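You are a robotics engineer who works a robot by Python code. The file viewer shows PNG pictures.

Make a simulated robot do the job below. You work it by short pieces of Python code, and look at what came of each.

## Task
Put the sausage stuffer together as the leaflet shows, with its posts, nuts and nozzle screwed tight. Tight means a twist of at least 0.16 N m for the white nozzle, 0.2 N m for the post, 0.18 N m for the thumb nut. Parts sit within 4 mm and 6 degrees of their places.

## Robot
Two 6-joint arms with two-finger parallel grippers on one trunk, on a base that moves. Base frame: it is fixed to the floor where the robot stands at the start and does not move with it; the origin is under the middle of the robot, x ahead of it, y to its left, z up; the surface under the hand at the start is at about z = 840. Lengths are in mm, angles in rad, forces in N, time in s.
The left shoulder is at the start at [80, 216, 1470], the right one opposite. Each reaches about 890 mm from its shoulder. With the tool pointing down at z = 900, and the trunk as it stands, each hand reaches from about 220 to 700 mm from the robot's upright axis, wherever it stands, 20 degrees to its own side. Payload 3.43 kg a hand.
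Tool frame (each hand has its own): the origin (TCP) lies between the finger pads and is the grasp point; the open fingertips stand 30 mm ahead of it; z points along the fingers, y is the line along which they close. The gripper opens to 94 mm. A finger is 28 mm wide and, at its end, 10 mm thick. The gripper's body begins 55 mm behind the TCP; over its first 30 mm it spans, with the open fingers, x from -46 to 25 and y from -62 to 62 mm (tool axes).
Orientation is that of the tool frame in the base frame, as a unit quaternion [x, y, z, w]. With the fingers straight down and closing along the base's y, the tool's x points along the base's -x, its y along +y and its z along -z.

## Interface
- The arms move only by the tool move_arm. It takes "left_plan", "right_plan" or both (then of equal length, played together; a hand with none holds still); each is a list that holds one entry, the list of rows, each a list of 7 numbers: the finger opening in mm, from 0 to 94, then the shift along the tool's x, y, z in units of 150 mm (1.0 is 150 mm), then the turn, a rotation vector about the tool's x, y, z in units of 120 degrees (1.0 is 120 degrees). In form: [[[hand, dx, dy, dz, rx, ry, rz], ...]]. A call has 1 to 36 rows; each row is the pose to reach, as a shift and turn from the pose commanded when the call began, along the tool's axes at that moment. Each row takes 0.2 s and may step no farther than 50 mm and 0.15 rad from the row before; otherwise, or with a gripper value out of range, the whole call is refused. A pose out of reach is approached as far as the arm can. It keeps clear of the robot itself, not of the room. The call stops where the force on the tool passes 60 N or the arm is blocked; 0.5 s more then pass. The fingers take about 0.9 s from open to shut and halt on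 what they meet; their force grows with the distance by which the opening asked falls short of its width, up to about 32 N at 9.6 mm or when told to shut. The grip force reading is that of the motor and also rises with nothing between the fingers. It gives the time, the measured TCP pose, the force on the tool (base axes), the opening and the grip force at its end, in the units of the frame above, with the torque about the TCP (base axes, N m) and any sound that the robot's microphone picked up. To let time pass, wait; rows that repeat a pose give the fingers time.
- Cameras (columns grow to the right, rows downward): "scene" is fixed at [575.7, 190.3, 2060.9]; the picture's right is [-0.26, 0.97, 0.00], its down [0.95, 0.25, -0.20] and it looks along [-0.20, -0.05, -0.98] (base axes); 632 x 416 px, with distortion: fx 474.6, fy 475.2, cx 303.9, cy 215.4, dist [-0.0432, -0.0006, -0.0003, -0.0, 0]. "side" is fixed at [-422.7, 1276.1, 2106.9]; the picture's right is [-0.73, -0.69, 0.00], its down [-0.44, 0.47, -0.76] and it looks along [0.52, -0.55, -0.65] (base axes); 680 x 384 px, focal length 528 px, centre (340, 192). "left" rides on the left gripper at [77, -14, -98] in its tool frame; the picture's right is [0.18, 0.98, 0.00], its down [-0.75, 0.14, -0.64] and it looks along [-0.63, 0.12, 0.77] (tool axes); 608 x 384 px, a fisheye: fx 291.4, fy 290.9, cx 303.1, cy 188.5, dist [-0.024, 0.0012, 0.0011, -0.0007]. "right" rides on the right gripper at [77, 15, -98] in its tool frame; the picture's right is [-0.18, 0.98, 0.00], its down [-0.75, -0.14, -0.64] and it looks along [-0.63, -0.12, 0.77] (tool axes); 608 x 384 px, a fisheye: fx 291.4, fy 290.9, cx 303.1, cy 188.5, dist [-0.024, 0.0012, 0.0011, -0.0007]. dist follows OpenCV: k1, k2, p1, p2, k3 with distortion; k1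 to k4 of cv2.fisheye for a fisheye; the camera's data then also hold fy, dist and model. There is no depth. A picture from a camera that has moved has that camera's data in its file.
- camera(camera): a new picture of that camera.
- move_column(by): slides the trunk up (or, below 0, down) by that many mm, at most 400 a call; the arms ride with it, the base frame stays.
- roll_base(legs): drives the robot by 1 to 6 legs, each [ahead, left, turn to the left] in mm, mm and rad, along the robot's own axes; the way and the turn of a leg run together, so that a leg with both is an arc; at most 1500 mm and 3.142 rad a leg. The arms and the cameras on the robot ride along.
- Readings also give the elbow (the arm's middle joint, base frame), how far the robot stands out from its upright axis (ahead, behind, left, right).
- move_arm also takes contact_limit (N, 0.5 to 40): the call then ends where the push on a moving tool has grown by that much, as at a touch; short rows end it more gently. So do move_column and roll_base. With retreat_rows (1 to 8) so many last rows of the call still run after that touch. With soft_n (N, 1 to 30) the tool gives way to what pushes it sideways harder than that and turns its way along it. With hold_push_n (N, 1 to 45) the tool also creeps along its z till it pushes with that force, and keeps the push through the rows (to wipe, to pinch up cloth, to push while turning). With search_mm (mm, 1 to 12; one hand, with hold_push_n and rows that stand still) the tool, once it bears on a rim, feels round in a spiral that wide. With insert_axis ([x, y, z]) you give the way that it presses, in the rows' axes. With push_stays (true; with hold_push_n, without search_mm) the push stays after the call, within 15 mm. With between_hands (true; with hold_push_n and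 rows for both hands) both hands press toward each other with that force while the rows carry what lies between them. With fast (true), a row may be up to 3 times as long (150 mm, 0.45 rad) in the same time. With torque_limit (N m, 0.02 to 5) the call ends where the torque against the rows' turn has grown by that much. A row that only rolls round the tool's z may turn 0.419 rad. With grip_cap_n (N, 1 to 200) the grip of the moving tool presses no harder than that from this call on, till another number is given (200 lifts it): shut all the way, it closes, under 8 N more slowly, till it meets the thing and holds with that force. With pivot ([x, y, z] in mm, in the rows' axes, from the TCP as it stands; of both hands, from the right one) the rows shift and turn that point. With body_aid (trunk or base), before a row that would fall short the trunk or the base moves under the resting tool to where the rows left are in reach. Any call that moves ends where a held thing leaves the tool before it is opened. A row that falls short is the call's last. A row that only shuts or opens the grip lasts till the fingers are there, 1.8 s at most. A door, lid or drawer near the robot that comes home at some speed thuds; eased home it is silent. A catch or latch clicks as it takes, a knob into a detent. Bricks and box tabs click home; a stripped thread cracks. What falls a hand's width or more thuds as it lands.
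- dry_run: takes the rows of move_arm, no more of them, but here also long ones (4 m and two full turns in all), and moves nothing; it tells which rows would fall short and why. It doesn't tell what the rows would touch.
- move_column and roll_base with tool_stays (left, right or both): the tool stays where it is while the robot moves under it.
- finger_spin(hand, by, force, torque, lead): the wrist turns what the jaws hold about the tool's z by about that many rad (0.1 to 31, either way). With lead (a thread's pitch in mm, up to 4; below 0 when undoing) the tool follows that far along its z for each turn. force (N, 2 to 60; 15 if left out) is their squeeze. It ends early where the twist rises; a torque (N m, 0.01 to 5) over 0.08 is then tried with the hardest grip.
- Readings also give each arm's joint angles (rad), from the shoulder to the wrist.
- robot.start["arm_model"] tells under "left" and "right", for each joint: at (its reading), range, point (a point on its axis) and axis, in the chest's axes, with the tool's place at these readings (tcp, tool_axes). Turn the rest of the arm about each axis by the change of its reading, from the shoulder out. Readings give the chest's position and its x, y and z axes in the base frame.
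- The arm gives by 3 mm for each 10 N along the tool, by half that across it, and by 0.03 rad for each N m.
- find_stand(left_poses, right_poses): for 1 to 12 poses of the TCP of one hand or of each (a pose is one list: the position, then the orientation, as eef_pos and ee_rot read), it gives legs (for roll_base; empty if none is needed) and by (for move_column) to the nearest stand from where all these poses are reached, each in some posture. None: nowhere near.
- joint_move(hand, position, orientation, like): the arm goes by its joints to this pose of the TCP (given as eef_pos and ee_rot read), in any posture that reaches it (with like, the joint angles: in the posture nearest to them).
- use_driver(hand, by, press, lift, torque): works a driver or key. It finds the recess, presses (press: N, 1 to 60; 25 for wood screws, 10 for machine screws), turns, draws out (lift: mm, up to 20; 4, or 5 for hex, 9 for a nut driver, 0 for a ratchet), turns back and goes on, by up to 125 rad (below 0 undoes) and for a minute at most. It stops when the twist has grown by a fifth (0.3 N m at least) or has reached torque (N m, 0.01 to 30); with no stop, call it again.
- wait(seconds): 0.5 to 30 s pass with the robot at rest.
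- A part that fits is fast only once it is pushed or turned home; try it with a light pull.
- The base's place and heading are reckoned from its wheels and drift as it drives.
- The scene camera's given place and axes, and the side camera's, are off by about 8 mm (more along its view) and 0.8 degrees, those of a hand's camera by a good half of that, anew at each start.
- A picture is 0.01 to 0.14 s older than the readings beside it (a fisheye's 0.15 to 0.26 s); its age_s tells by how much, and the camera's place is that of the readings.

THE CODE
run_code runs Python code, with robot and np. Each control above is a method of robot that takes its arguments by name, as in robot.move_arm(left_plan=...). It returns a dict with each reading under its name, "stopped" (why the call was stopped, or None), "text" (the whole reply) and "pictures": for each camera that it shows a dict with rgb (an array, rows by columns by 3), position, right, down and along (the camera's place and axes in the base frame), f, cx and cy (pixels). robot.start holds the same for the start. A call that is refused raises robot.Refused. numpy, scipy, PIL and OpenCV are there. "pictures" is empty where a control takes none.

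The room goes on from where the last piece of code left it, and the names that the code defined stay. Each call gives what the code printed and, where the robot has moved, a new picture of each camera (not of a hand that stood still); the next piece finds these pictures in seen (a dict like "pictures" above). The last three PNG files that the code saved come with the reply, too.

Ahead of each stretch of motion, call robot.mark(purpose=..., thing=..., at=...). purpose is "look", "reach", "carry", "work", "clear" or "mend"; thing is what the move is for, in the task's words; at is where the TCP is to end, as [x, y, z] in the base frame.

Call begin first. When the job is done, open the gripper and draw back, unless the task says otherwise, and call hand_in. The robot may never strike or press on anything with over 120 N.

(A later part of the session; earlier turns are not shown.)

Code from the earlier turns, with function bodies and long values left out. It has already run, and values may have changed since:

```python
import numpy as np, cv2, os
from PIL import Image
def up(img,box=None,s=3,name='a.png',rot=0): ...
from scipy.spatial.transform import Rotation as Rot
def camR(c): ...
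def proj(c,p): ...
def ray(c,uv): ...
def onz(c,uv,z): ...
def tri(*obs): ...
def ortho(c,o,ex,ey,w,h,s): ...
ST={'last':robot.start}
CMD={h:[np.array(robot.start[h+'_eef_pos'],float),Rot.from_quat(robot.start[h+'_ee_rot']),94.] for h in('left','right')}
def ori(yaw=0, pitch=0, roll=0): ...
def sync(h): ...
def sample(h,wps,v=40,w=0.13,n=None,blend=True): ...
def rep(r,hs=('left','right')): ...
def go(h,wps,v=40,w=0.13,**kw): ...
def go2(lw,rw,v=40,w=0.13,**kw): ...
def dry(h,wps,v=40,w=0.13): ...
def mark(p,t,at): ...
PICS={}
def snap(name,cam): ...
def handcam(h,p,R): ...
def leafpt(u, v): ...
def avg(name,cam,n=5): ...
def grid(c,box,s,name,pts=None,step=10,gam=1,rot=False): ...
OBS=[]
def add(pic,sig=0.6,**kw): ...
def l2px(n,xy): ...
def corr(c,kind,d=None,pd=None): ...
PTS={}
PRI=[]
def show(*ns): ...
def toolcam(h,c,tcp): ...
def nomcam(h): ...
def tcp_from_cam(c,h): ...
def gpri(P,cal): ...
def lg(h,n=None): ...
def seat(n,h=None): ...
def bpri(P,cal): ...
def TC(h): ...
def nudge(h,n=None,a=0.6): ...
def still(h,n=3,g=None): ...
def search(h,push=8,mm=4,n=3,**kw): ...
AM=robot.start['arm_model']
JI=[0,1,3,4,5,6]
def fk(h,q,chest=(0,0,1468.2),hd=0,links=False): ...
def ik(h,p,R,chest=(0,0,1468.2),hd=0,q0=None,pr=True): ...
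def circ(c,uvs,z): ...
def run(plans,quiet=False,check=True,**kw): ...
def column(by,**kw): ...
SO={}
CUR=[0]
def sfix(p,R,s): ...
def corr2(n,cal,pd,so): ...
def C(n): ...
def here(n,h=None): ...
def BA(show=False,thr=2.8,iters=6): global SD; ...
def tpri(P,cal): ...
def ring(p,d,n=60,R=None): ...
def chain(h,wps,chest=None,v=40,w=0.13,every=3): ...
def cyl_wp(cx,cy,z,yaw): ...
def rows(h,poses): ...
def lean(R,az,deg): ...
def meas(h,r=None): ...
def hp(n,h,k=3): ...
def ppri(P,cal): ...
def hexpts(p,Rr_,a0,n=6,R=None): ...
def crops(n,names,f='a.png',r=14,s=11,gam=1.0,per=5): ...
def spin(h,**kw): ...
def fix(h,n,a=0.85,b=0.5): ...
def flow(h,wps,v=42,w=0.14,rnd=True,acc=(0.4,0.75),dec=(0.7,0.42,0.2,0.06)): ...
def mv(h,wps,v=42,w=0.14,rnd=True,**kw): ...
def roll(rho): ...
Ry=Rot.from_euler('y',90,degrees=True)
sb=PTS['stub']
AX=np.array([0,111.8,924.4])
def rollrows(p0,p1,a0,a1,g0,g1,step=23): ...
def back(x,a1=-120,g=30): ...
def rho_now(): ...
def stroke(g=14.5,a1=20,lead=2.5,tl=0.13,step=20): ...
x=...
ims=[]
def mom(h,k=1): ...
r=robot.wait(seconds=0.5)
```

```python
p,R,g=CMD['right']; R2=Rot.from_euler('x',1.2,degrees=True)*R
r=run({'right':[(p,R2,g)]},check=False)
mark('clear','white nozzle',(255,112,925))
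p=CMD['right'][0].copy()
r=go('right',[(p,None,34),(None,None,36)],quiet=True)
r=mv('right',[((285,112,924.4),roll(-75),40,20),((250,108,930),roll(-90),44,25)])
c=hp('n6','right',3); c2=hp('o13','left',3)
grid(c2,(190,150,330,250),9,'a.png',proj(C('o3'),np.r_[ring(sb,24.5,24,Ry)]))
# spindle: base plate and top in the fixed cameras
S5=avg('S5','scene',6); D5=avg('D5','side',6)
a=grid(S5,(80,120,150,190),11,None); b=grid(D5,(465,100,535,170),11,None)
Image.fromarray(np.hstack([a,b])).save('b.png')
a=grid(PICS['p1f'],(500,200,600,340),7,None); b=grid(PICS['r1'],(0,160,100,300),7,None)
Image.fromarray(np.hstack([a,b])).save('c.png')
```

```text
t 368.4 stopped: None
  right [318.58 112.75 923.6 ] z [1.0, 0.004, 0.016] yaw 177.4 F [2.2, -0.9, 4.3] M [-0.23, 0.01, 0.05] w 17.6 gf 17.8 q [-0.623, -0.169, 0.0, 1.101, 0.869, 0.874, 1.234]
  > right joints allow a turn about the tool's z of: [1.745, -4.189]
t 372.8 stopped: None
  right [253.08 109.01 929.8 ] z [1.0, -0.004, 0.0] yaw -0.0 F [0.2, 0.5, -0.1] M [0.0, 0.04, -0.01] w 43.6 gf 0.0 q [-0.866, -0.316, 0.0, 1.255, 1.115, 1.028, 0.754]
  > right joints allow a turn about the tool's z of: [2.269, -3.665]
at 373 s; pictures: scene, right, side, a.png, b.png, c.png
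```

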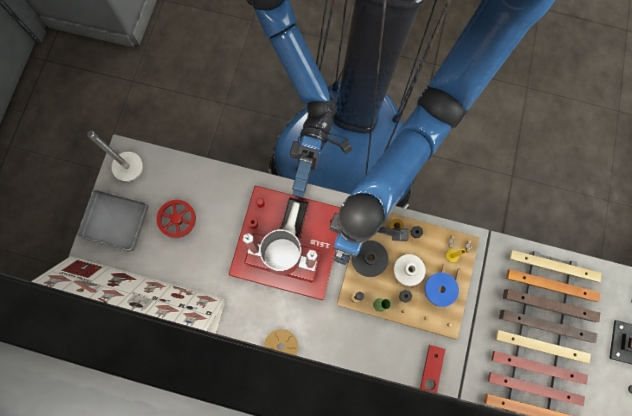

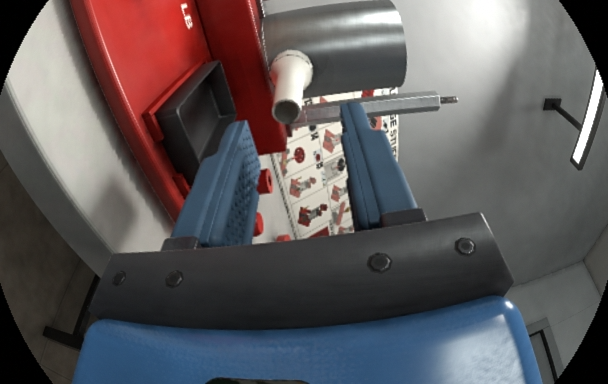

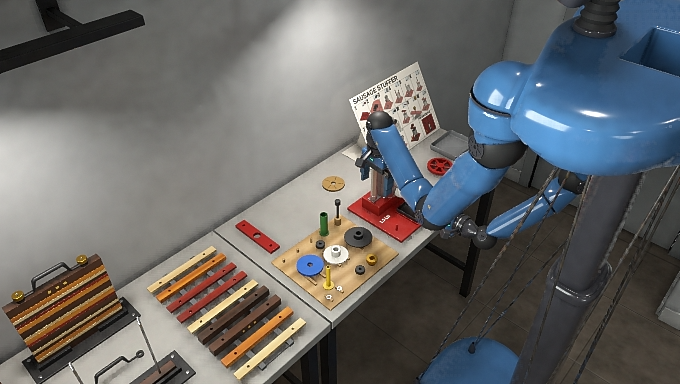

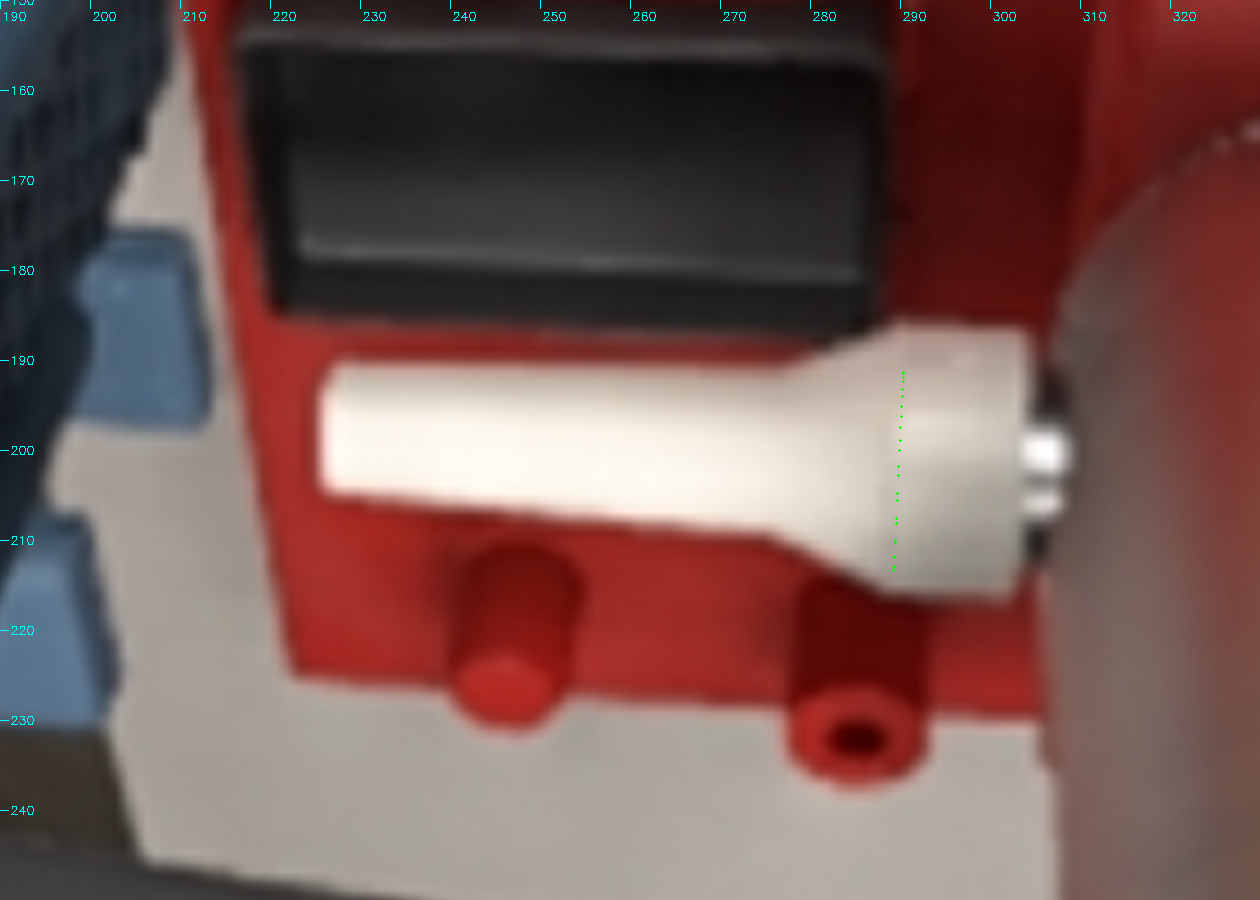

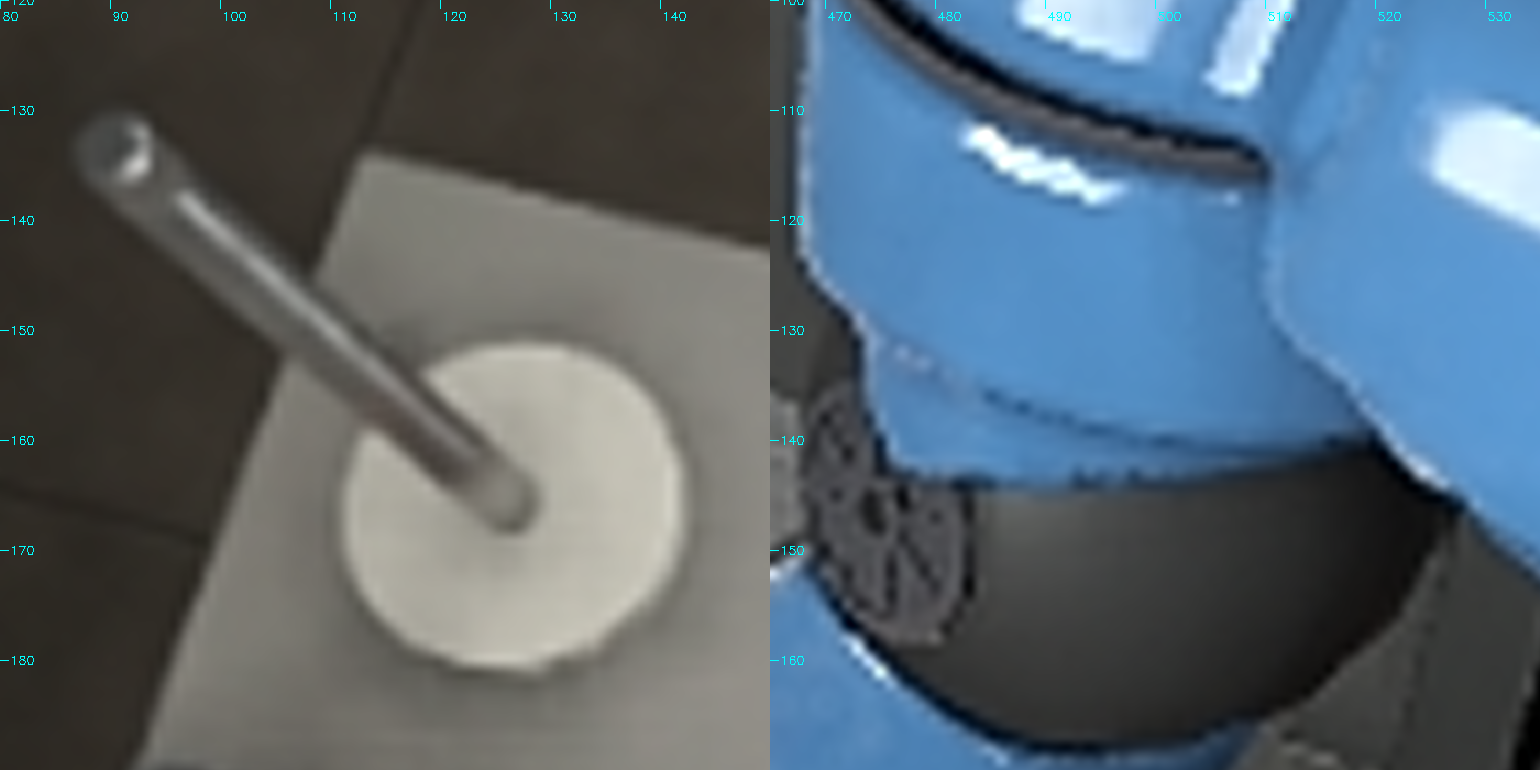

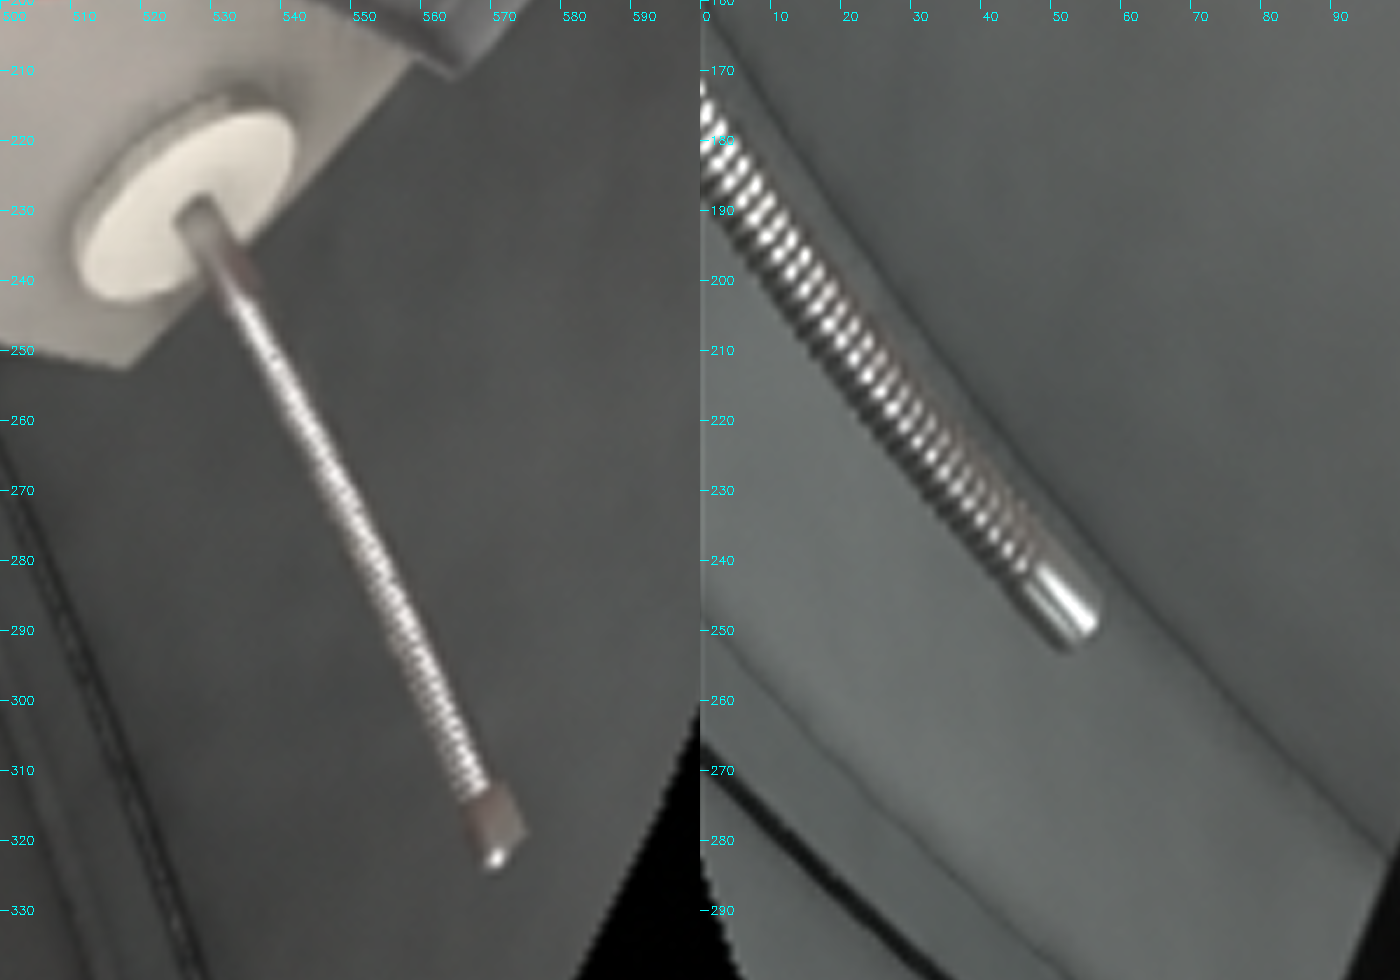

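```python
add('S',0.5,spT=(90.2,133.5),spB=(126.6,165.8)); add('p1f',0.8,spT=(572,320.7),spB=(526.6,229.5),wheel=(517,171)); add('r1',1.0,spT=(54.5,250.7)); add('D',0.6,spB=(486.5,157.8))
OBS[:]=[o for o in OBS if not(o[0]=='p1f' and o[1]=='wheel')]
def spri(P,cal): return (P['spT']-P['spB'])[:2]/.5
PRI[:]=[gpri,bpri,tpri,ppri,spri]
BA(); show('spT','spB','wheel')
print(circ(C('S'),[(111,166),(115,155.5),(128,151),(138.5,155.5),(142.3,166),(137,176),(124,180.5),(114.5,176)],PTS['spB'][2]))
def chestw():
    r=ST['last']; p=np.array(r['chest position'],float); s=SO[CUR[0]]; return sfix(p,None,s)[0],r['robot x, y, heading'][2]+s[2]
ch,hd=chestw(); shR=ch+Rot.from_euler('z',hd).apply([79.7,-215.8,0]); shL=ch+Rot.from_euler('z',hd).apply([79.7,215.5,0]); print(shR,shL)
sp=PTS['spT']; az=np.degrees(np.arctan2(*(sp-shR)[[1,0]])); print(az)
def gpose(pt,az,th,z0): R=ori(az,th); return np.array(pt,float)-R.apply([0,0,z0]),R
q=[0.7,-0.2,0,1.7,0,-0.4,0]
for pt,a in[(sp+[0,0,-22]-60*np.array([np.cos(np.radians(az)),np.sin(np.radians(az)),0]),az),(sp+[0,0,-22],az),((330,-200,1180),-25),((330,60,1240),8),((438,112.3,1240),12),((438,112.3,1110),12)]:
    q,_=ik('right',*gpose(pt,a,70,22),ch,hd,q0=q)
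    if a==az and pt[0]<sp[0]-5: qpre=q
q0=np.array(ST['last']['right_joint angles'])
for u in np.linspace(0,1,9):
    P_,R_,lk=fk('right',q0+(qpre-q0)*u,ch,hd,True); print(P_.round(),'tip',(P_+R_.apply([0,0,30])).round(),'cam',(P_+R_.apply([77,14,-98])).round())
```

```text
stand 1 [ 4.05 -0.84] 0.12 deg
cost 160 n 878 [('cyl3', 'cork', [-1.9, 1.1]), ('tray4', 'pegY', [0.5, 2.0])]
spT [ 304.  -360.2 1079.2] [1.1 1.4 1.5]
spB [ 303.9 -360.2  850.5] [1.1 1.4 2.1]
wheel [ 407.4 -182.9  864.6] [0.9 1.2 1.8]
(array([ 302.9, -361.1]), np.float64(84.6), array([-0.4,  1.7, -1.1, -0.7,  0.8,  0.4, -0.3, -0.5]))
[ -54.1  -10.3 1503.7] [ -57.6   420.99 1503.7 ]
-44.33961668199728
right [ 246. -304. 1065.] q [ 0.78 -0.36  1.99  0.   -0.41 -0.  ] err 0.0 elbow [-120.   54. 1151.]
right [ 289. -346. 1065.] q [ 0.78 -0.19  1.86  0.   -0.45 -0.  ] err 0.0 elbow [ -77.   12. 1141.]
right [ 311. -191. 1188.] q [ 0.49 -0.34  2.37  0.06 -0.81 -0.06] err 0.0 elbow [-130.   29. 1150.]
right [ 310.   57. 1248.] q [-0.22 -0.37  2.57 -0.11 -0.97  0.09] err 9.8 elbow [-147.  -32. 1152.]
right [ 418.  108. 1248.] q [-0.26 -0.03  2.3  -0.06 -1.05  0.05] err 0.0 elbow [ -27.   -3. 1141.]
right [ 418.  108. 1118.] q [-0.26 -0.16  2.   -0.1  -0.62  0.1 ] err 0.0 elbow [ -75.  -16. 1140.]
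[252. 110. 930.] tip [282. 109. 930.] cam [154. 187. 944.]
[287.  97. 956.] tip [317.  97. 956.] cam [189. 175. 958.]
[319.  70. 980.] tip [349.  70. 981.] cam [222. 150. 970.]
[ 344.   30. 1003.] tip [ 374.   29. 1003.] cam [250. 110. 980.]
[ 359.  -22. 1021.] tip [ 389.  -26. 1020.] cam [269.  57. 987.]
[ 361.  -86. 1035.] tip [ 390.  -92. 1033.] cam [274.  -7. 993.]
[ 345. -158. 1046.] tip [ 373. -168. 1041.] cam [ 261.  -77. 1000.]
[ 308. -233. 1055.] tip [ 333. -248. 1048.] cam [ 227. -148. 1011.]
[ 246. -304. 1065.] tip [ 266. -324. 1055.] cam [ 171. -211. 1026.]
at 373 s; pictures: none, as the robot has not moved
```

```python
from PIL import Image
Image.fromarray(PICS['S5']['rgb'].astype(np.uint8)).resize((1264,832),Image.LANCZOS).save('a.png')
Image.fromarray(PICS['D5']['rgb'].astype(np.uint8)).resize((1360,768),Image.LANCZOS).save('b.png')
```

```text
at 373 s; pictures: a.png, b.png
```

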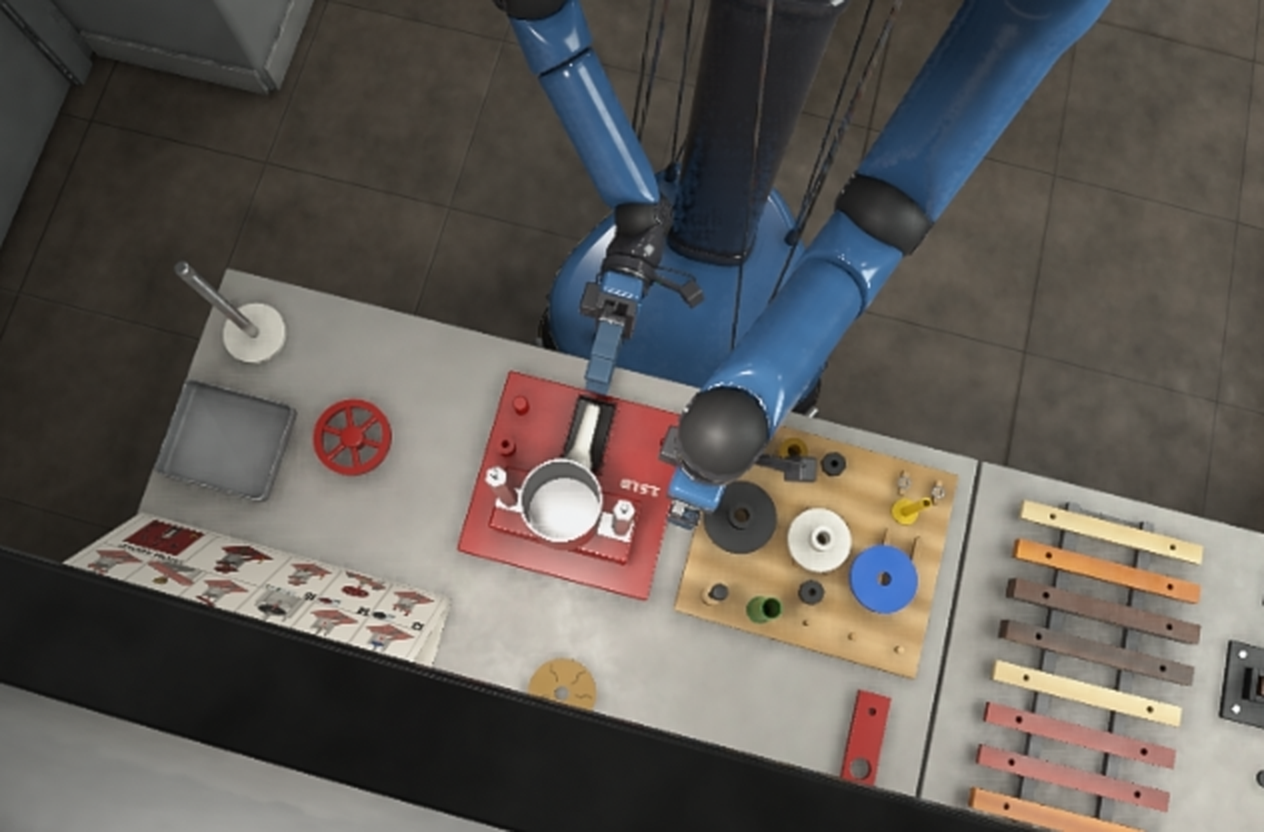

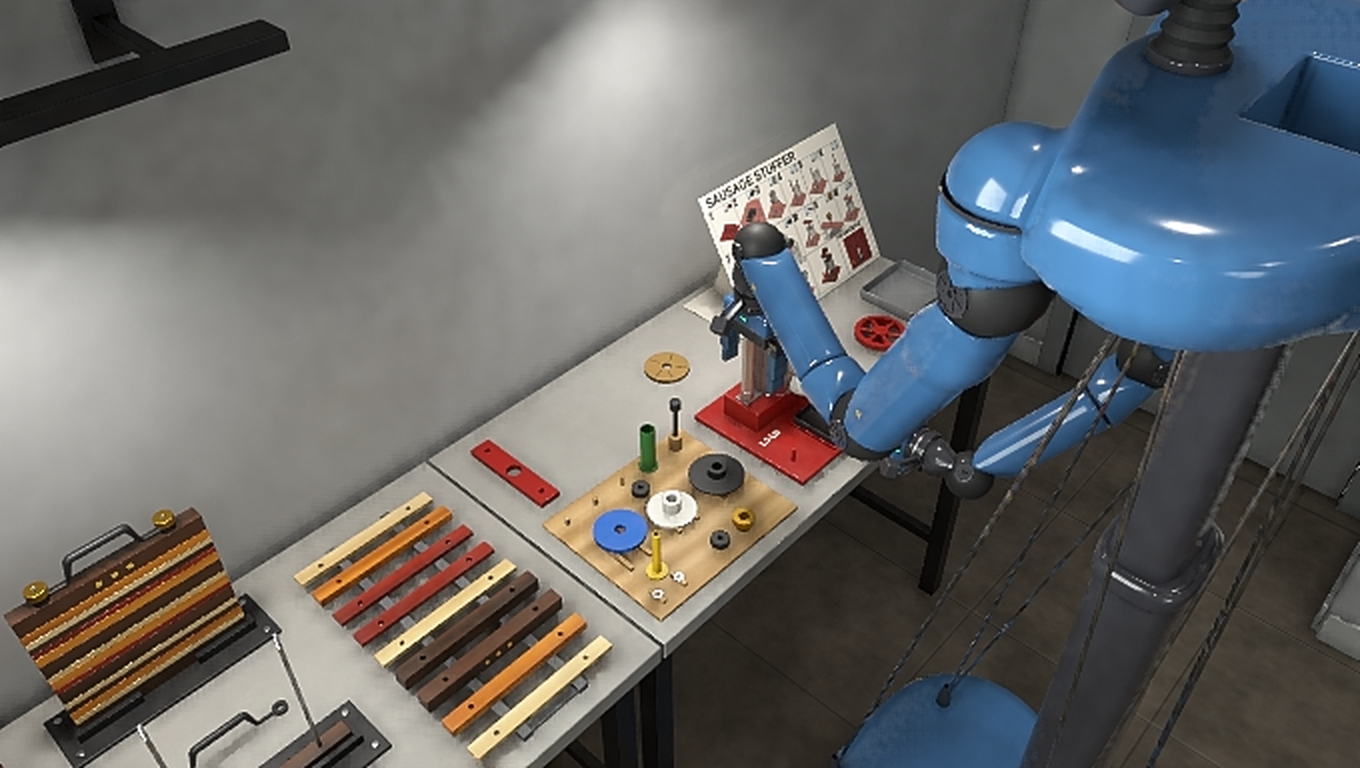

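```python
im=PICS['leaf3']['rgb']
Image.fromarray(im).resize((608*3,384*3),Image.LANCZOS).save('a.png')
im=PICS['leaf2']['rgb']
Image.fromarray(im).resize((608*3,384*3),Image.LANCZOS).save('b.png')
```

```text
at 373 s; pictures: a.png, b.png
```

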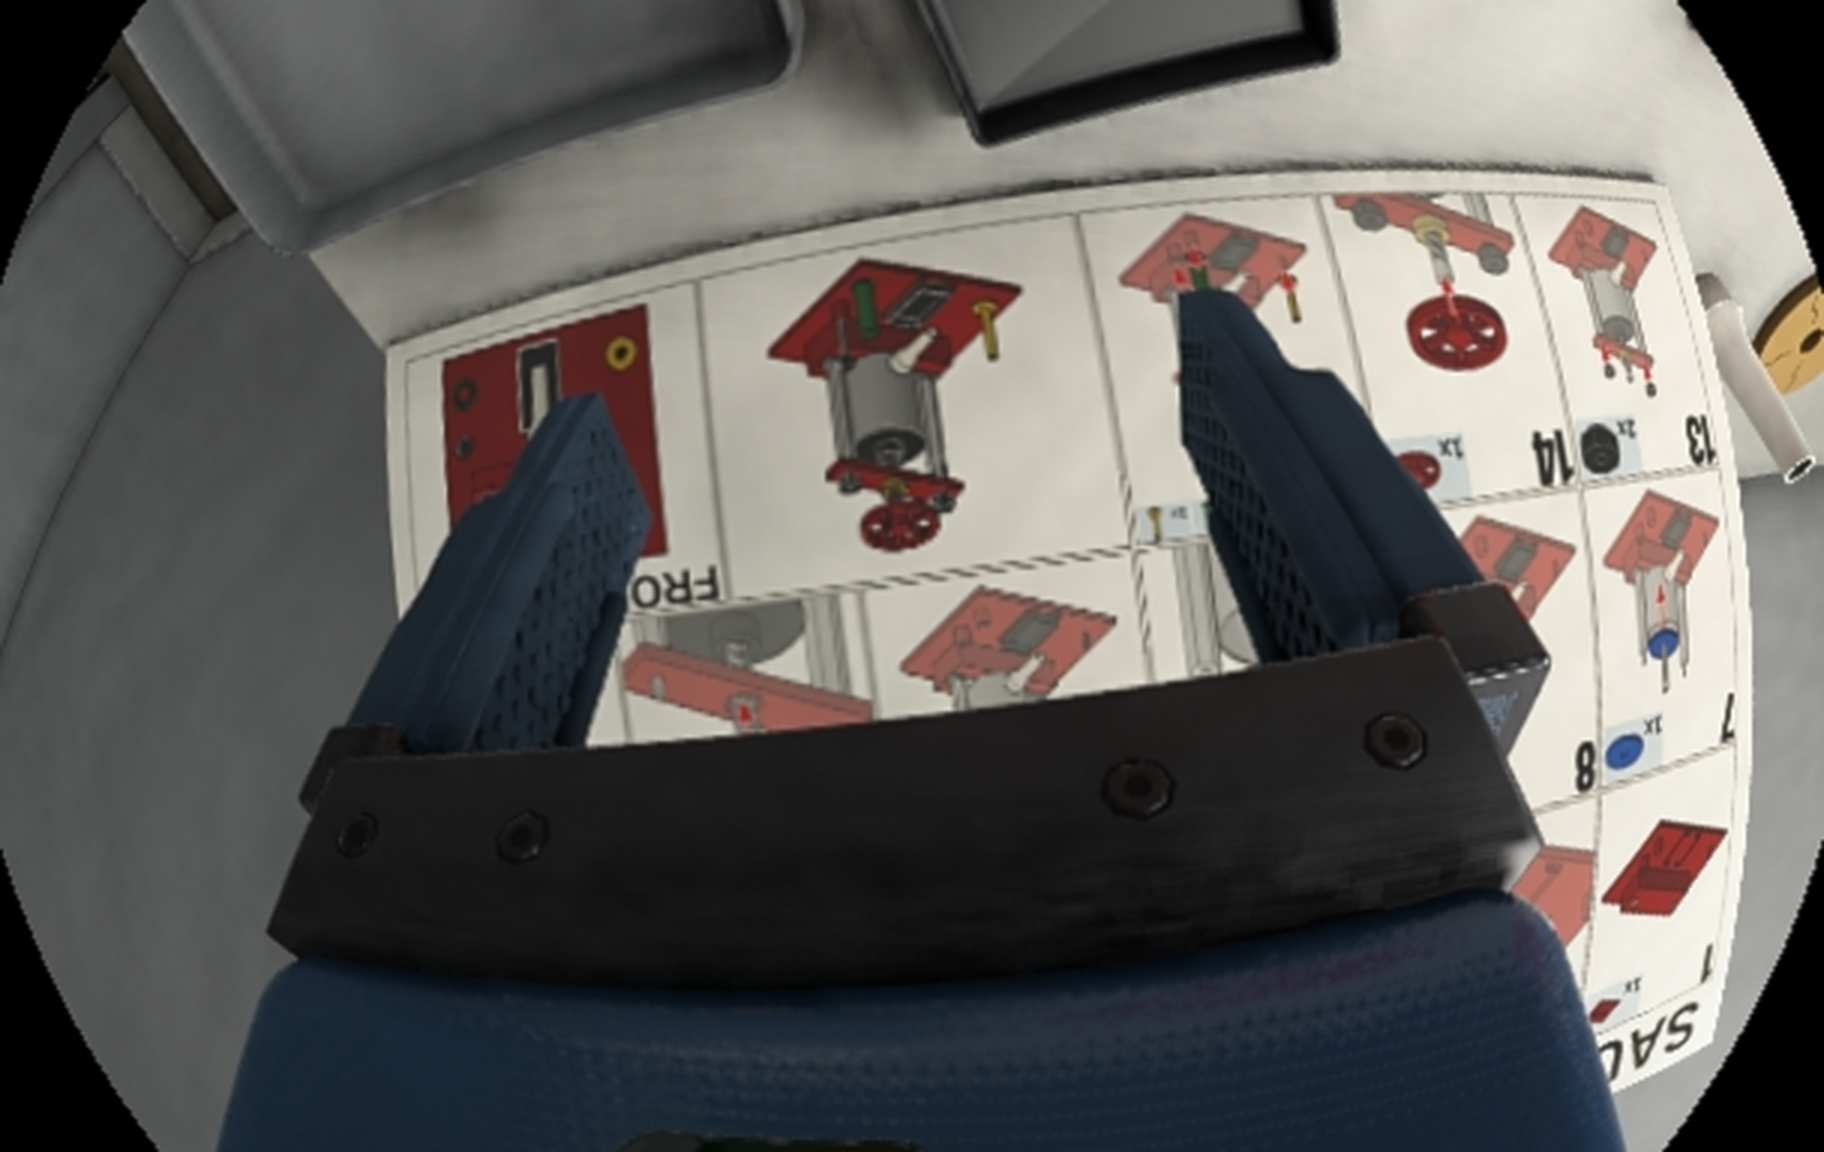

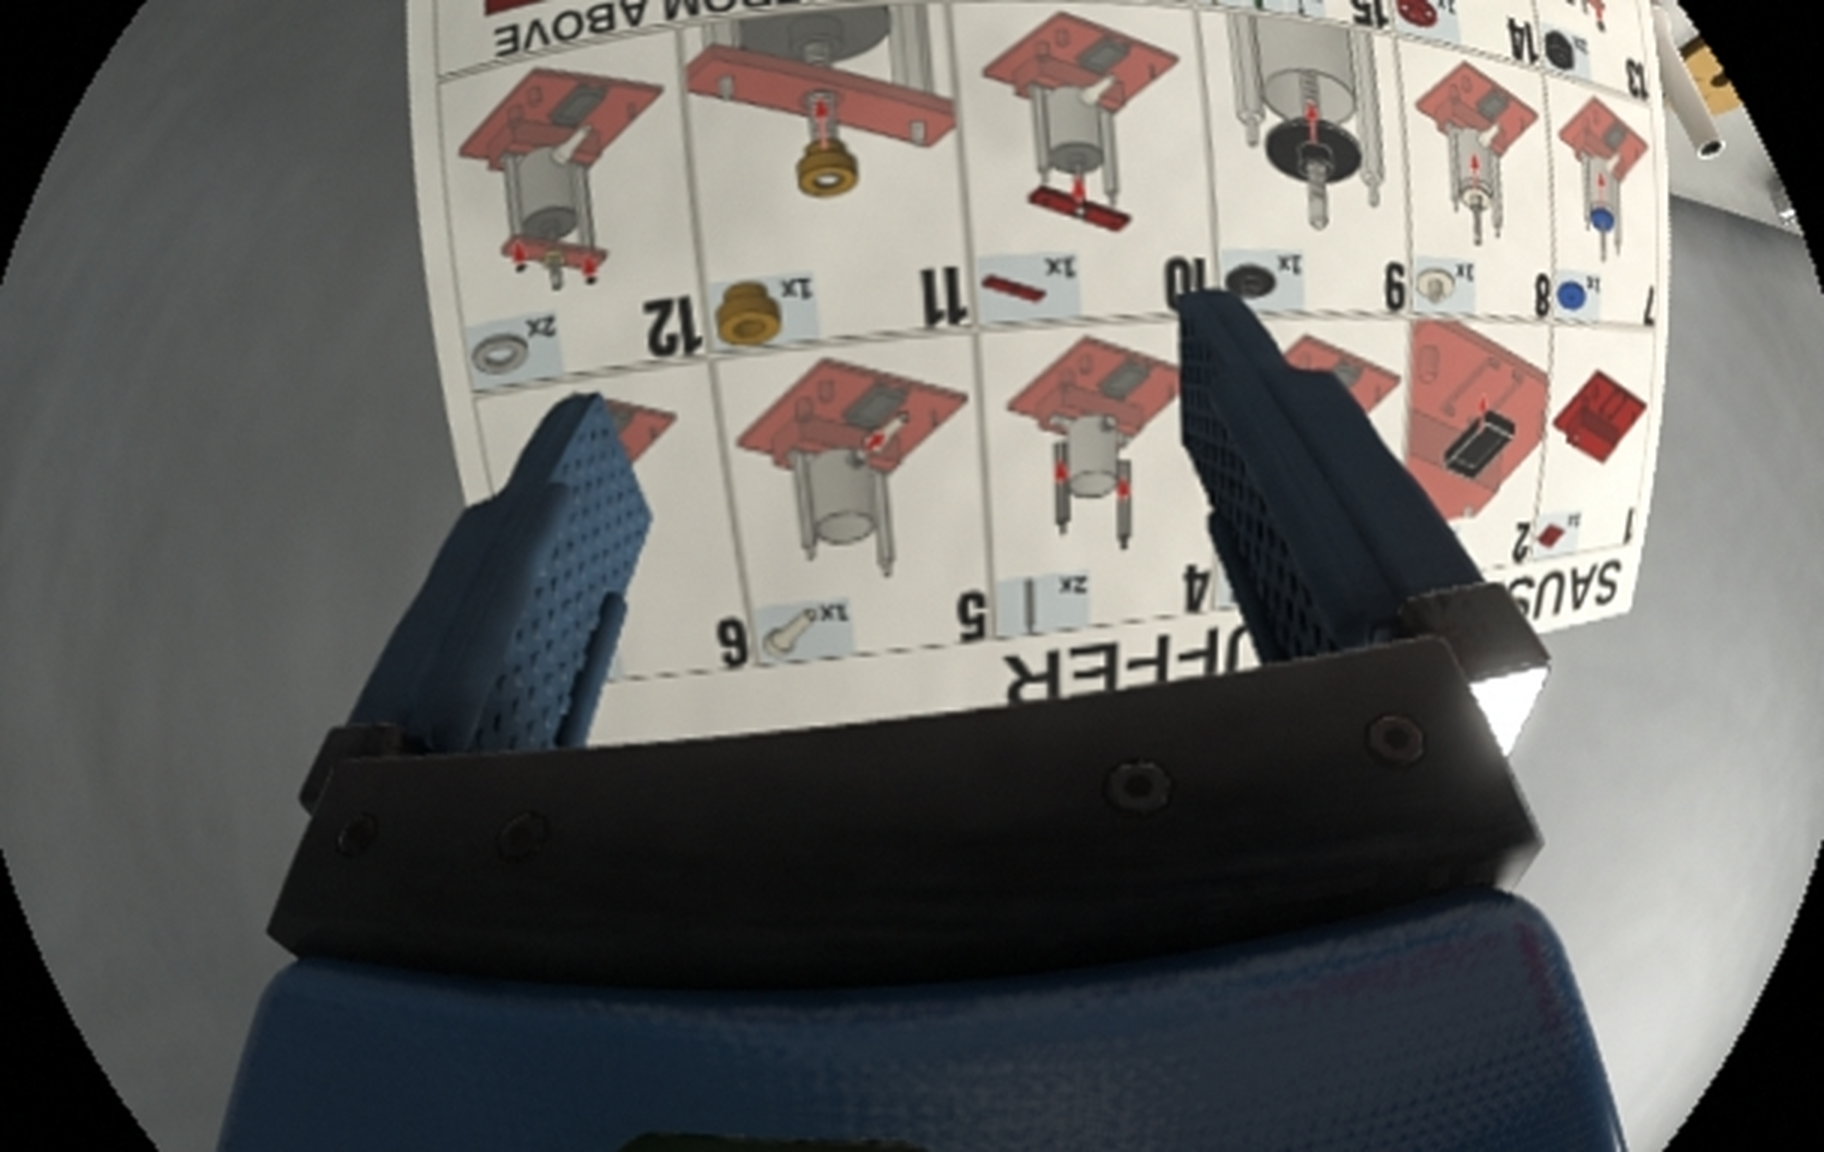

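```python
ch,hd=chestw(); q0=np.array(ST['last']['right_joint angles'])
print(ch,hd,q0,qpre)
def jpath(h,qa,qb,n=9):
    for a in np.linspace(0,1,n):
        q=qa*(1-a)+qb*a; p,R,L=fk(h,q,ch,hd,True)
        print('%.2f'%a,'tcp',p.round(),'tip',(p+R.apply([0,0,30])).round(),'cam',(p+R.apply([77,15,-98])).round(),'z',R.apply([0,0,1]).round(2),'elb',L[2].round(),'q',q[JI].round(2))
for pm,Rm in [((235,-10,960),Rot.from_euler('x',-45,degrees=True)*roll(-90)),((230,-30,960),ori(0,80)),((220,-40,980),ori(-5,75))]:
    print(Rm.apply([1,0,0]).round(2))
    q,e=ik('right',np.array(pm,float),Rm,ch,hd,q0)
    jpath('right',q,np.array(qpre))
```

```text
[-135.55  204.85 1503.7 ] 0.008096019449848507 [-0.87 -0.32  0.    1.25  1.11  1.03  0.75] [ 0.78 -0.36  0.    1.99  0.   -0.41 -0.  ]
[ 0.    0.71 -0.71]
right [235. -10. 960.] q [ 0.01 -0.54  1.49  0.    0.62  0.78] err 0.0 elbow [-208.  -11. 1174.]
0.00 tcp [235. -10. 960.] tip [265. -10. 960.] cam [137.  55. 916.] z [ 1. -0. -0.] elb [-208.  -11. 1174.] q [ 0.01 -0.54  1.49  0.    0.62  0.78]
0.12 tcp [258. -40. 969.] tip [288. -43. 967.] cam [164.  30. 923.] z [ 0.99 -0.1  -0.04] elb [-200.    4. 1170.] q [ 0.1  -0.52  1.55  0.    0.49  0.68]
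0.25 tcp [276. -74. 979.] tip [305. -80. 976.] cam [186.  -1. 932.] z [ 0.98 -0.19 -0.09] elb [-190.   16. 1167.] q [ 0.2  -0.49  1.62  0.    0.36  0.59]
0.38 tcp [ 287. -112.  991.] tip [ 316. -120.  987.] cam [201. -34. 943.] z [ 0.95 -0.28 -0.13] elb [-180.   27. 1164.] q [ 0.3  -0.47  1.68  0.    0.23  0.49]
0.50 tcp [ 292. -151. 1003.] tip [ 320. -162.  998.] cam [209. -70. 956.] z [ 0.91 -0.37 -0.17] elb [-168.   36. 1161.] q [ 0.39 -0.45  1.74  0.    0.1   0.39]
0.62 tcp [ 291. -191. 1018.] tip [ 317. -205. 1011.] cam [ 210. -107.  971.] z [ 0.86 -0.45 -0.22] elb [-156.   43. 1158.] q [ 0.49 -0.42  1.8   0.   -0.03  0.29]
0.75 tcp [ 282. -231. 1033.] tip [ 307. -246. 1025.] cam [ 204. -144.  988.] z [ 0.81 -0.53 -0.26] elb [-144.   49. 1156.] q [ 0.59 -0.4   1.87  0.   -0.16  0.19]
0.88 tcp [ 267. -269. 1048.] tip [ 290. -286. 1039.] cam [ 191. -178. 1006.] z [ 0.74 -0.6  -0.3 ] elb [-132.   52. 1154.] q [ 0.69 -0.38  1.93  0.   -0.28  0.1 ]
1.00 tcp [ 246. -304. 1065.] tip [ 266. -324. 1055.] cam [ 172. -210. 1026.] z [ 0.67 -0.66 -0.34] elb [-120.   54. 1151.] q [ 0.78 -0.36  1.99  0.   -0.41 -0.  ]
[-0.17  0.   -0.98]
right [230. -30. 960.] q [ 0.24 -0.6   1.66 -0.63  0.4   0.54] err 0.0 elbow [-223.   30. 1184.]
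0.00 tcp [230. -30. 960.] tip [260. -30. 955.] cam [120. -15. 901.] z [ 0.98  0.   -0.17] elb [-223.   30. 1184.] q [ 0.24 -0.6   1.66 -0.63  0.4   0.54]
0.12 tcp [248. -72. 973.] tip [277. -76. 968.] cam [141. -42. 915.] z [ 0.97 -0.14 -0.18] elb [-211.   39. 1179.] q [ 0.31 -0.57  1.7  -0.55  0.3   0.48]
0.25 tcp [ 259. -112.  986.] tip [ 288. -120.  981.] cam [156. -70. 929.] z [ 0.94 -0.27 -0.19] elb [-198.   46. 1174.] q [ 0.38 -0.54  1.74 -0.47  0.2   0.41]
0.38 tcp [ 265. -151.  999.] tip [ 293. -163.  993.] cam [167. -97. 943.] z [ 0.9  -0.38 -0.2 ] elb [-185.   51. 1169.] q [ 0.45 -0.51  1.78 -0.39  0.1   0.34]
0.50 tcp [ 267. -188. 1012.] tip [ 293. -202. 1005.] cam [ 174. -123.  959.] z [ 0.85 -0.47 -0.23] elb [-171.   55. 1165.] q [ 0.51 -0.48  1.82 -0.31 -0.    0.27]
0.62 tcp [ 265. -222. 1025.] tip [ 289. -238. 1017.] cam [ 177. -147.  974.] z [ 0.8  -0.54 -0.25] elb [-158.   57. 1161.] q [ 0.58 -0.45  1.87 -0.23 -0.11  0.2 ]
0.75 tcp [ 261. -253. 1037.] tip [ 283. -271. 1029.] cam [ 178. -170.  991.] z [ 0.75 -0.6  -0.28] elb [-145.   57. 1158.] q [ 0.65 -0.42  1.91 -0.16 -0.21  0.13]
0.88 tcp [ 254. -280. 1051.] tip [ 275. -299. 1041.] cam [ 176. -191. 1008.] z [ 0.71 -0.63 -0.31] elb [-132.   56. 1154.] q [ 0.72 -0.39  1.95 -0.08 -0.31  0.07]
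1.00 tcp [ 246. -304. 1065.] tip [ 266. -324. 1055.] cam [ 172. -210. 1026.] z [ 0.67 -0.66 -0.34] elb [-120.   54. 1151.] q [ 0.78 -0.36  1.99  0.   -0.41 -0.  ]
[-0.26  0.02 -0.97]
right [220. -40. 980.] q [ 0.17 -0.67  1.82 -0.42  0.18  0.4 ] err 0.0 elbow [-248.   21. 1197.]
0.00 tcp [220. -40. 980.] tip [249. -43. 972.] cam [107. -15. 931.] z [ 0.96 -0.08 -0.26] elb [-248.   21. 1197.] q [ 0.17 -0.67  1.82 -0.42  0.18  0.4 ]
0.12 tcp [236. -73. 989.] tip [265. -79. 981.] cam [127. -36. 940.] z [ 0.95 -0.19 -0.26] elb [-233.   33. 1190.] q [ 0.25 -0.63  1.84 -0.37  0.1   0.35]
0.25 tcp [ 249. -107.  998.] tip [ 276. -116.  990.] cam [143. -59. 950.] z [ 0.92 -0.29 -0.27] elb [-217.   43. 1183.] q [ 0.32 -0.59  1.86 -0.32  0.03  0.3 ]
0.38 tcp [ 257. -141. 1007.] tip [ 283. -152.  999.] cam [156. -83. 961.] z [ 0.88 -0.38 -0.28] elb [-201.   50. 1176.] q [ 0.4  -0.55  1.88 -0.26 -0.05  0.25]
0.50 tcp [ 261. -175. 1017.] tip [ 287. -189. 1009.] cam [ 165. -108.  972.] z [ 0.84 -0.45 -0.29] elb [-184.   56. 1170.] q [ 0.48 -0.51  1.91 -0.21 -0.12  0.2 ]
0.62 tcp [ 262. -209. 1028.] tip [ 286. -225. 1019.] cam [ 172. -134.  984.] z [ 0.8  -0.52 -0.3 ] elb [-168.   59. 1165.] q [ 0.55 -0.47  1.93 -0.16 -0.19  0.15]
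0.75 tcp [ 260. -242. 1040.] tip [ 282. -259. 1030.] cam [ 175. -159.  997.] z [ 0.75 -0.57 -0.32] elb [-151.   59. 1160.] q [ 0.63 -0.44  1.95 -0.1  -0.27  0.1 ]
0.88 tcp [ 254. -273. 1052.] tip [ 276. -292. 1042.] cam [ 175. -185. 1011.] z [ 0.71 -0.62 -0.33] elb [-135.   58. 1155.] q [ 0.71 -0.4   1.97 -0.05 -0.34  0.05]
1.00 tcp [ 246. -304. 1065.] tip [ 266. -324. 1055.] cam [ 172. -210. 1026.] z [ 0.67 -0.66 -0.34] elb [-120.   54. 1151.] q [ 0.78 -0.36  1.99  0.   -0.41 -0.  ]
at 373 s; pictures: none, as the robot has not moved
```

```python
GZ=1010.
gp=np.array([304,-360.2,GZ])
pg,Rg=gpose(gp,-25,85,23.5)
ppre=pg-Rg.apply([0,0,55])
qpre,e=ik('right',ppre,Rg,ch,hd,np.array([0.9,-0.3,0,1.7,1.5,-0.6,-1.5]))
q=qpre
q,e=ik('right',pg,Rg,ch,hd,q)
for pt,az in [((304,-360,GZ+60),-25),((320,-250,GZ+130),-20),((340,-100,GZ+180),-10),((350,20,GZ+195),0),((365,85,GZ+195),5),((438,112.3,GZ+195),8),((438,112.3,GZ+130),8),((438,112.3,GZ+65),8)]:
    p,R=gpose(pt,az,85,23.5); q,e=ik('right',p,R,ch,hd,q)
print([AM['right']['range'][j] for j in JI])
qm,e=ik('right',np.array([235,10,950.]),Rot.from_euler('x',-30,degrees=True)*roll(-90),ch,hd,q0)
jpath('right',qm,qpre,13)
print()
jpath('right',q0,qpre,13)
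```

```text
right [ 233. -327. 1017.] q [ 1.16 -0.24  1.58  1.7  -0.72 -1.82] err 0.0 elbow [ -74.   34. 1143.]
right [ 283. -350. 1012.] q [ 1.04 -0.11  1.45  1.76 -0.61 -1.86] err 0.0 elbow [ -56.   -6. 1140.]
right [ 283. -350. 1072.] q [ 1.04 -0.16  1.69  1.48 -0.6  -1.52] err 0.0 elbow [ -64.    7. 1140.]
right [ 298. -242. 1142.] q [ 0.8  -0.36  2.07  1.1  -0.5  -1.09] err 0.0 elbow [-119.   55. 1151.]
right [ 317.  -96. 1192.] q [ 0.3  -0.5   2.32  0.33 -0.35 -0.32] err 0.0 elbow [-188.   29. 1167.]
right [ 327.   20. 1207.] q [-0.16 -0.48  2.36 -0.42 -0.42  0.4 ] err 0.0 elbow [-187.  -33. 1166.]
right [ 342.   83. 1207.] q [-0.37 -0.4   2.3  -0.62 -0.51  0.58] err 0.0 elbow [-152.  -49. 1155.]
right [ 415.  109. 1207.] q [-0.32 -0.18  2.13 -0.4  -0.51  0.37] err 0.0 elbow [ -79.  -19. 1141.]
right [ 415.  109. 1142.] q [-0.32 -0.2   1.95 -0.63 -0.32  0.62] err 0.0 elbow [ -89.  -22. 1142.]
right [ 415.  109. 1077.] q [-0.32 -0.2   1.74 -1.27 -0.2   1.28] err 0.0 elbow [ -87.  -21. 1141.]
[[-1.8675, 1.8675], [-1.15192, 2.16421], [0.03491, 2.56563], [-2.86234, 2.86234], [-2.00713, 2.00713], [-3.00197, 3.00197]]
right [235.  10. 950.] q [-0.23 -0.51  1.44  0.38  0.68  0.74] err 0.0 elbow [-196.  -44. 1170.]
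0.00 tcp [235.  10. 950.] tip [265.  10. 950.] cam [137.  84. 924.] z [ 1.  0. -0.] elb [-196.  -44. 1170.] q [-0.23 -0.51  1.44  0.38  0.68  0.74]
0.08 tcp [249. -26. 935.] tip [279. -30. 932.] cam [159.  58. 911.] z [ 0.99 -0.13 -0.1 ] elb [-191.  -27. 1167.] q [-0.11 -0.49  1.45  0.49  0.56  0.53]
0.17 tcp [258. -59. 921.] tip [286. -66. 915.] cam [173.  31. 899.] z [ 0.95 -0.24 -0.19] elb [-184.  -11. 1164.] q [ 0.   -0.47  1.46  0.6   0.45  0.32]
0.25 tcp [263. -89. 909.] tip [290. -99. 901.] cam [182.   5. 891.] z [ 0.91 -0.31 -0.28] elb [-175.    3. 1161.] q [ 0.12 -0.44  1.48  0.71  0.33  0.1 ]
0.33 tcp [ 266. -117.  901.] tip [ 292. -127.  890.] cam [186. -21. 885.] z [ 0.87 -0.36 -0.35] elb [-165.   15. 1158.] q [ 0.24 -0.42  1.49  0.82  0.21 -0.11]
0.42 tcp [ 268. -142.  896.] tip [ 293. -153.  884.] cam [188. -46. 884.] z [ 0.83 -0.38 -0.4 ] elb [-154.   25. 1155.] q [ 0.35 -0.4   1.5   0.93  0.09 -0.32]
0.50 tcp [ 270. -166.  897.] tip [ 294. -177.  884.] cam [188. -71. 885.] z [ 0.82 -0.38 -0.43] elb [-142.   33. 1153.] q [ 0.47 -0.37  1.51  1.04 -0.02 -0.54]
0.58 tcp [ 271. -190.  903.] tip [ 295. -201.  890.] cam [186. -98. 890.] z [ 0.82 -0.38 -0.44] elb [-129.   39. 1151.] q [ 0.58 -0.35  1.52  1.15 -0.14 -0.75]
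0.67 tcp [ 271. -215.  915.] tip [ 296. -226.  902.] cam [ 183. -127.  897.] z [ 0.83 -0.37 -0.42] elb [-117.   42. 1149.] q [ 0.7  -0.33  1.53  1.26 -0.26 -0.96]
0.75 tcp [ 269. -241.  932.] tip [ 294. -253.  921.] cam [ 178. -159.  906.] z [ 0.85 -0.37 -0.37] elb [-105.   43. 1147.] q [ 0.82 -0.31  1.54  1.37 -0.37 -1.18]
0.83 tcp [ 263. -270.  955.] tip [ 289. -281.  946.] cam [ 171. -193.  917.] z [ 0.87 -0.38 -0.3 ] elb [ -93.   42. 1145.] q [ 0.93 -0.28  1.55  1.48 -0.49 -1.39]
0.92 tcp [ 251. -299.  984.] tip [ 278. -310.  978.] cam [ 160. -230.  931.] z [ 0.89 -0.4  -0.2 ] elb [ -83.   39. 1144.] q [ 1.05 -0.26  1.57  1.59 -0.61 -1.61]
1.00 tcp [ 233. -327. 1017.] tip [ 260. -340. 1014.] cam [ 145. -269.  949.] z [ 0.9  -0.42 -0.09] elb [ -74.   34. 1143.] q [ 1.16 -0.24  1.58  1.7  -0.72 -1.82]

0.00 tcp [252. 110. 930.] tip [282. 109. 930.] cam [154. 187. 945.] z [ 1. -0. -0.] elb [-104.  -70. 1148.] q [-0.87 -0.32  1.25  1.12  1.03  0.75]
0.08 tcp [276.  80. 916.] tip [306.  77. 913.] cam [186. 166. 929.] z [ 0.99 -0.09 -0.11] elb [-111.  -59. 1147.] q [-0.7  -0.31  1.28  1.16  0.88  0.54]
0.17 tcp [295.  47. 905.] tip [324.  43. 899.] cam [211. 140. 916.] z [ 0.97 -0.16 -0.2 ] elb [-116.  -47. 1147.] q [-0.53 -0.3   1.31  1.21  0.74  0.33]
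0.25 tcp [311.  14. 897.] tip [339.   7. 889.] cam [230. 109. 906.] z [ 0.94 -0.21 -0.27] elb [-120.  -35. 1146.] q [-0.36 -0.3   1.34  1.26  0.59  0.11]
0.33 tcp [323. -22. 894.] tip [350. -29. 884.] cam [243.  75. 900.] z [ 0.91 -0.24 -0.33] elb [-121.  -24. 1146.] q [-0.19 -0.29  1.36  1.31  0.44 -0.1 ]
0.42 tcp [330. -58. 894.] tip [357. -66. 883.] cam [250.  39. 898.] z [ 0.89 -0.26 -0.37] elb [-119.  -12. 1146.] q [-0.02 -0.28  1.39  1.36  0.3  -0.32]
0.50 tcp [334. -96. 899.] tip [ 360. -104.  887.] cam [252.  -1. 898.] z [ 0.88 -0.28 -0.39] elb [-116.   -1. 1145.] q [ 0.15 -0.28  1.42  1.41  0.15 -0.53]
0.58 tcp [ 333. -135.  909.] tip [ 360. -144.  897.] cam [249. -43. 902.] z [ 0.88 -0.29 -0.39] elb [-112.    8. 1145.] q [ 0.32 -0.27  1.44  1.46  0.01 -0.75]
0.67 tcp [ 327. -176.  923.] tip [ 354. -185.  912.] cam [240. -87. 907.] z [ 0.88 -0.3  -0.36] elb [-106.   17. 1144.] q [ 0.49 -0.26  1.47  1.51 -0.14 -0.96]
0.75 tcp [ 315. -217.  941.] tip [ 341. -226.  932.] cam [ 225. -133.  914.] z [ 0.89 -0.32 -0.32] elb [ -99.   23. 1144.] q [ 0.66 -0.26  1.5   1.55 -0.28 -1.18]
0.83 tcp [ 295. -257.  964.] tip [ 322. -267.  956.] cam [ 205. -179.  923.] z [ 0.9  -0.35 -0.25] elb [ -91.   29. 1144.] q [ 0.82 -0.25  1.52  1.6  -0.43 -1.39]
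0.92 tcp [ 268. -294.  989.] tip [ 295. -306.  984.] cam [ 178. -225.  934.] z [ 0.91 -0.38 -0.18] elb [ -82.   32. 1143.] q [ 0.99 -0.24  1.55  1.65 -0.58 -1.6 ]
1.00 tcp [ 233. -327. 1017.] tip [ 260. -340. 1014.] cam [ 145. -269.  949.] z [ 0.9  -0.42 -0.09] elb [ -74.   34. 1143.] q [ 1.16 -0.24  1.58  1.7  -0.72 -1.82]
at 373 s; pictures: none, as the robot has not moved
```

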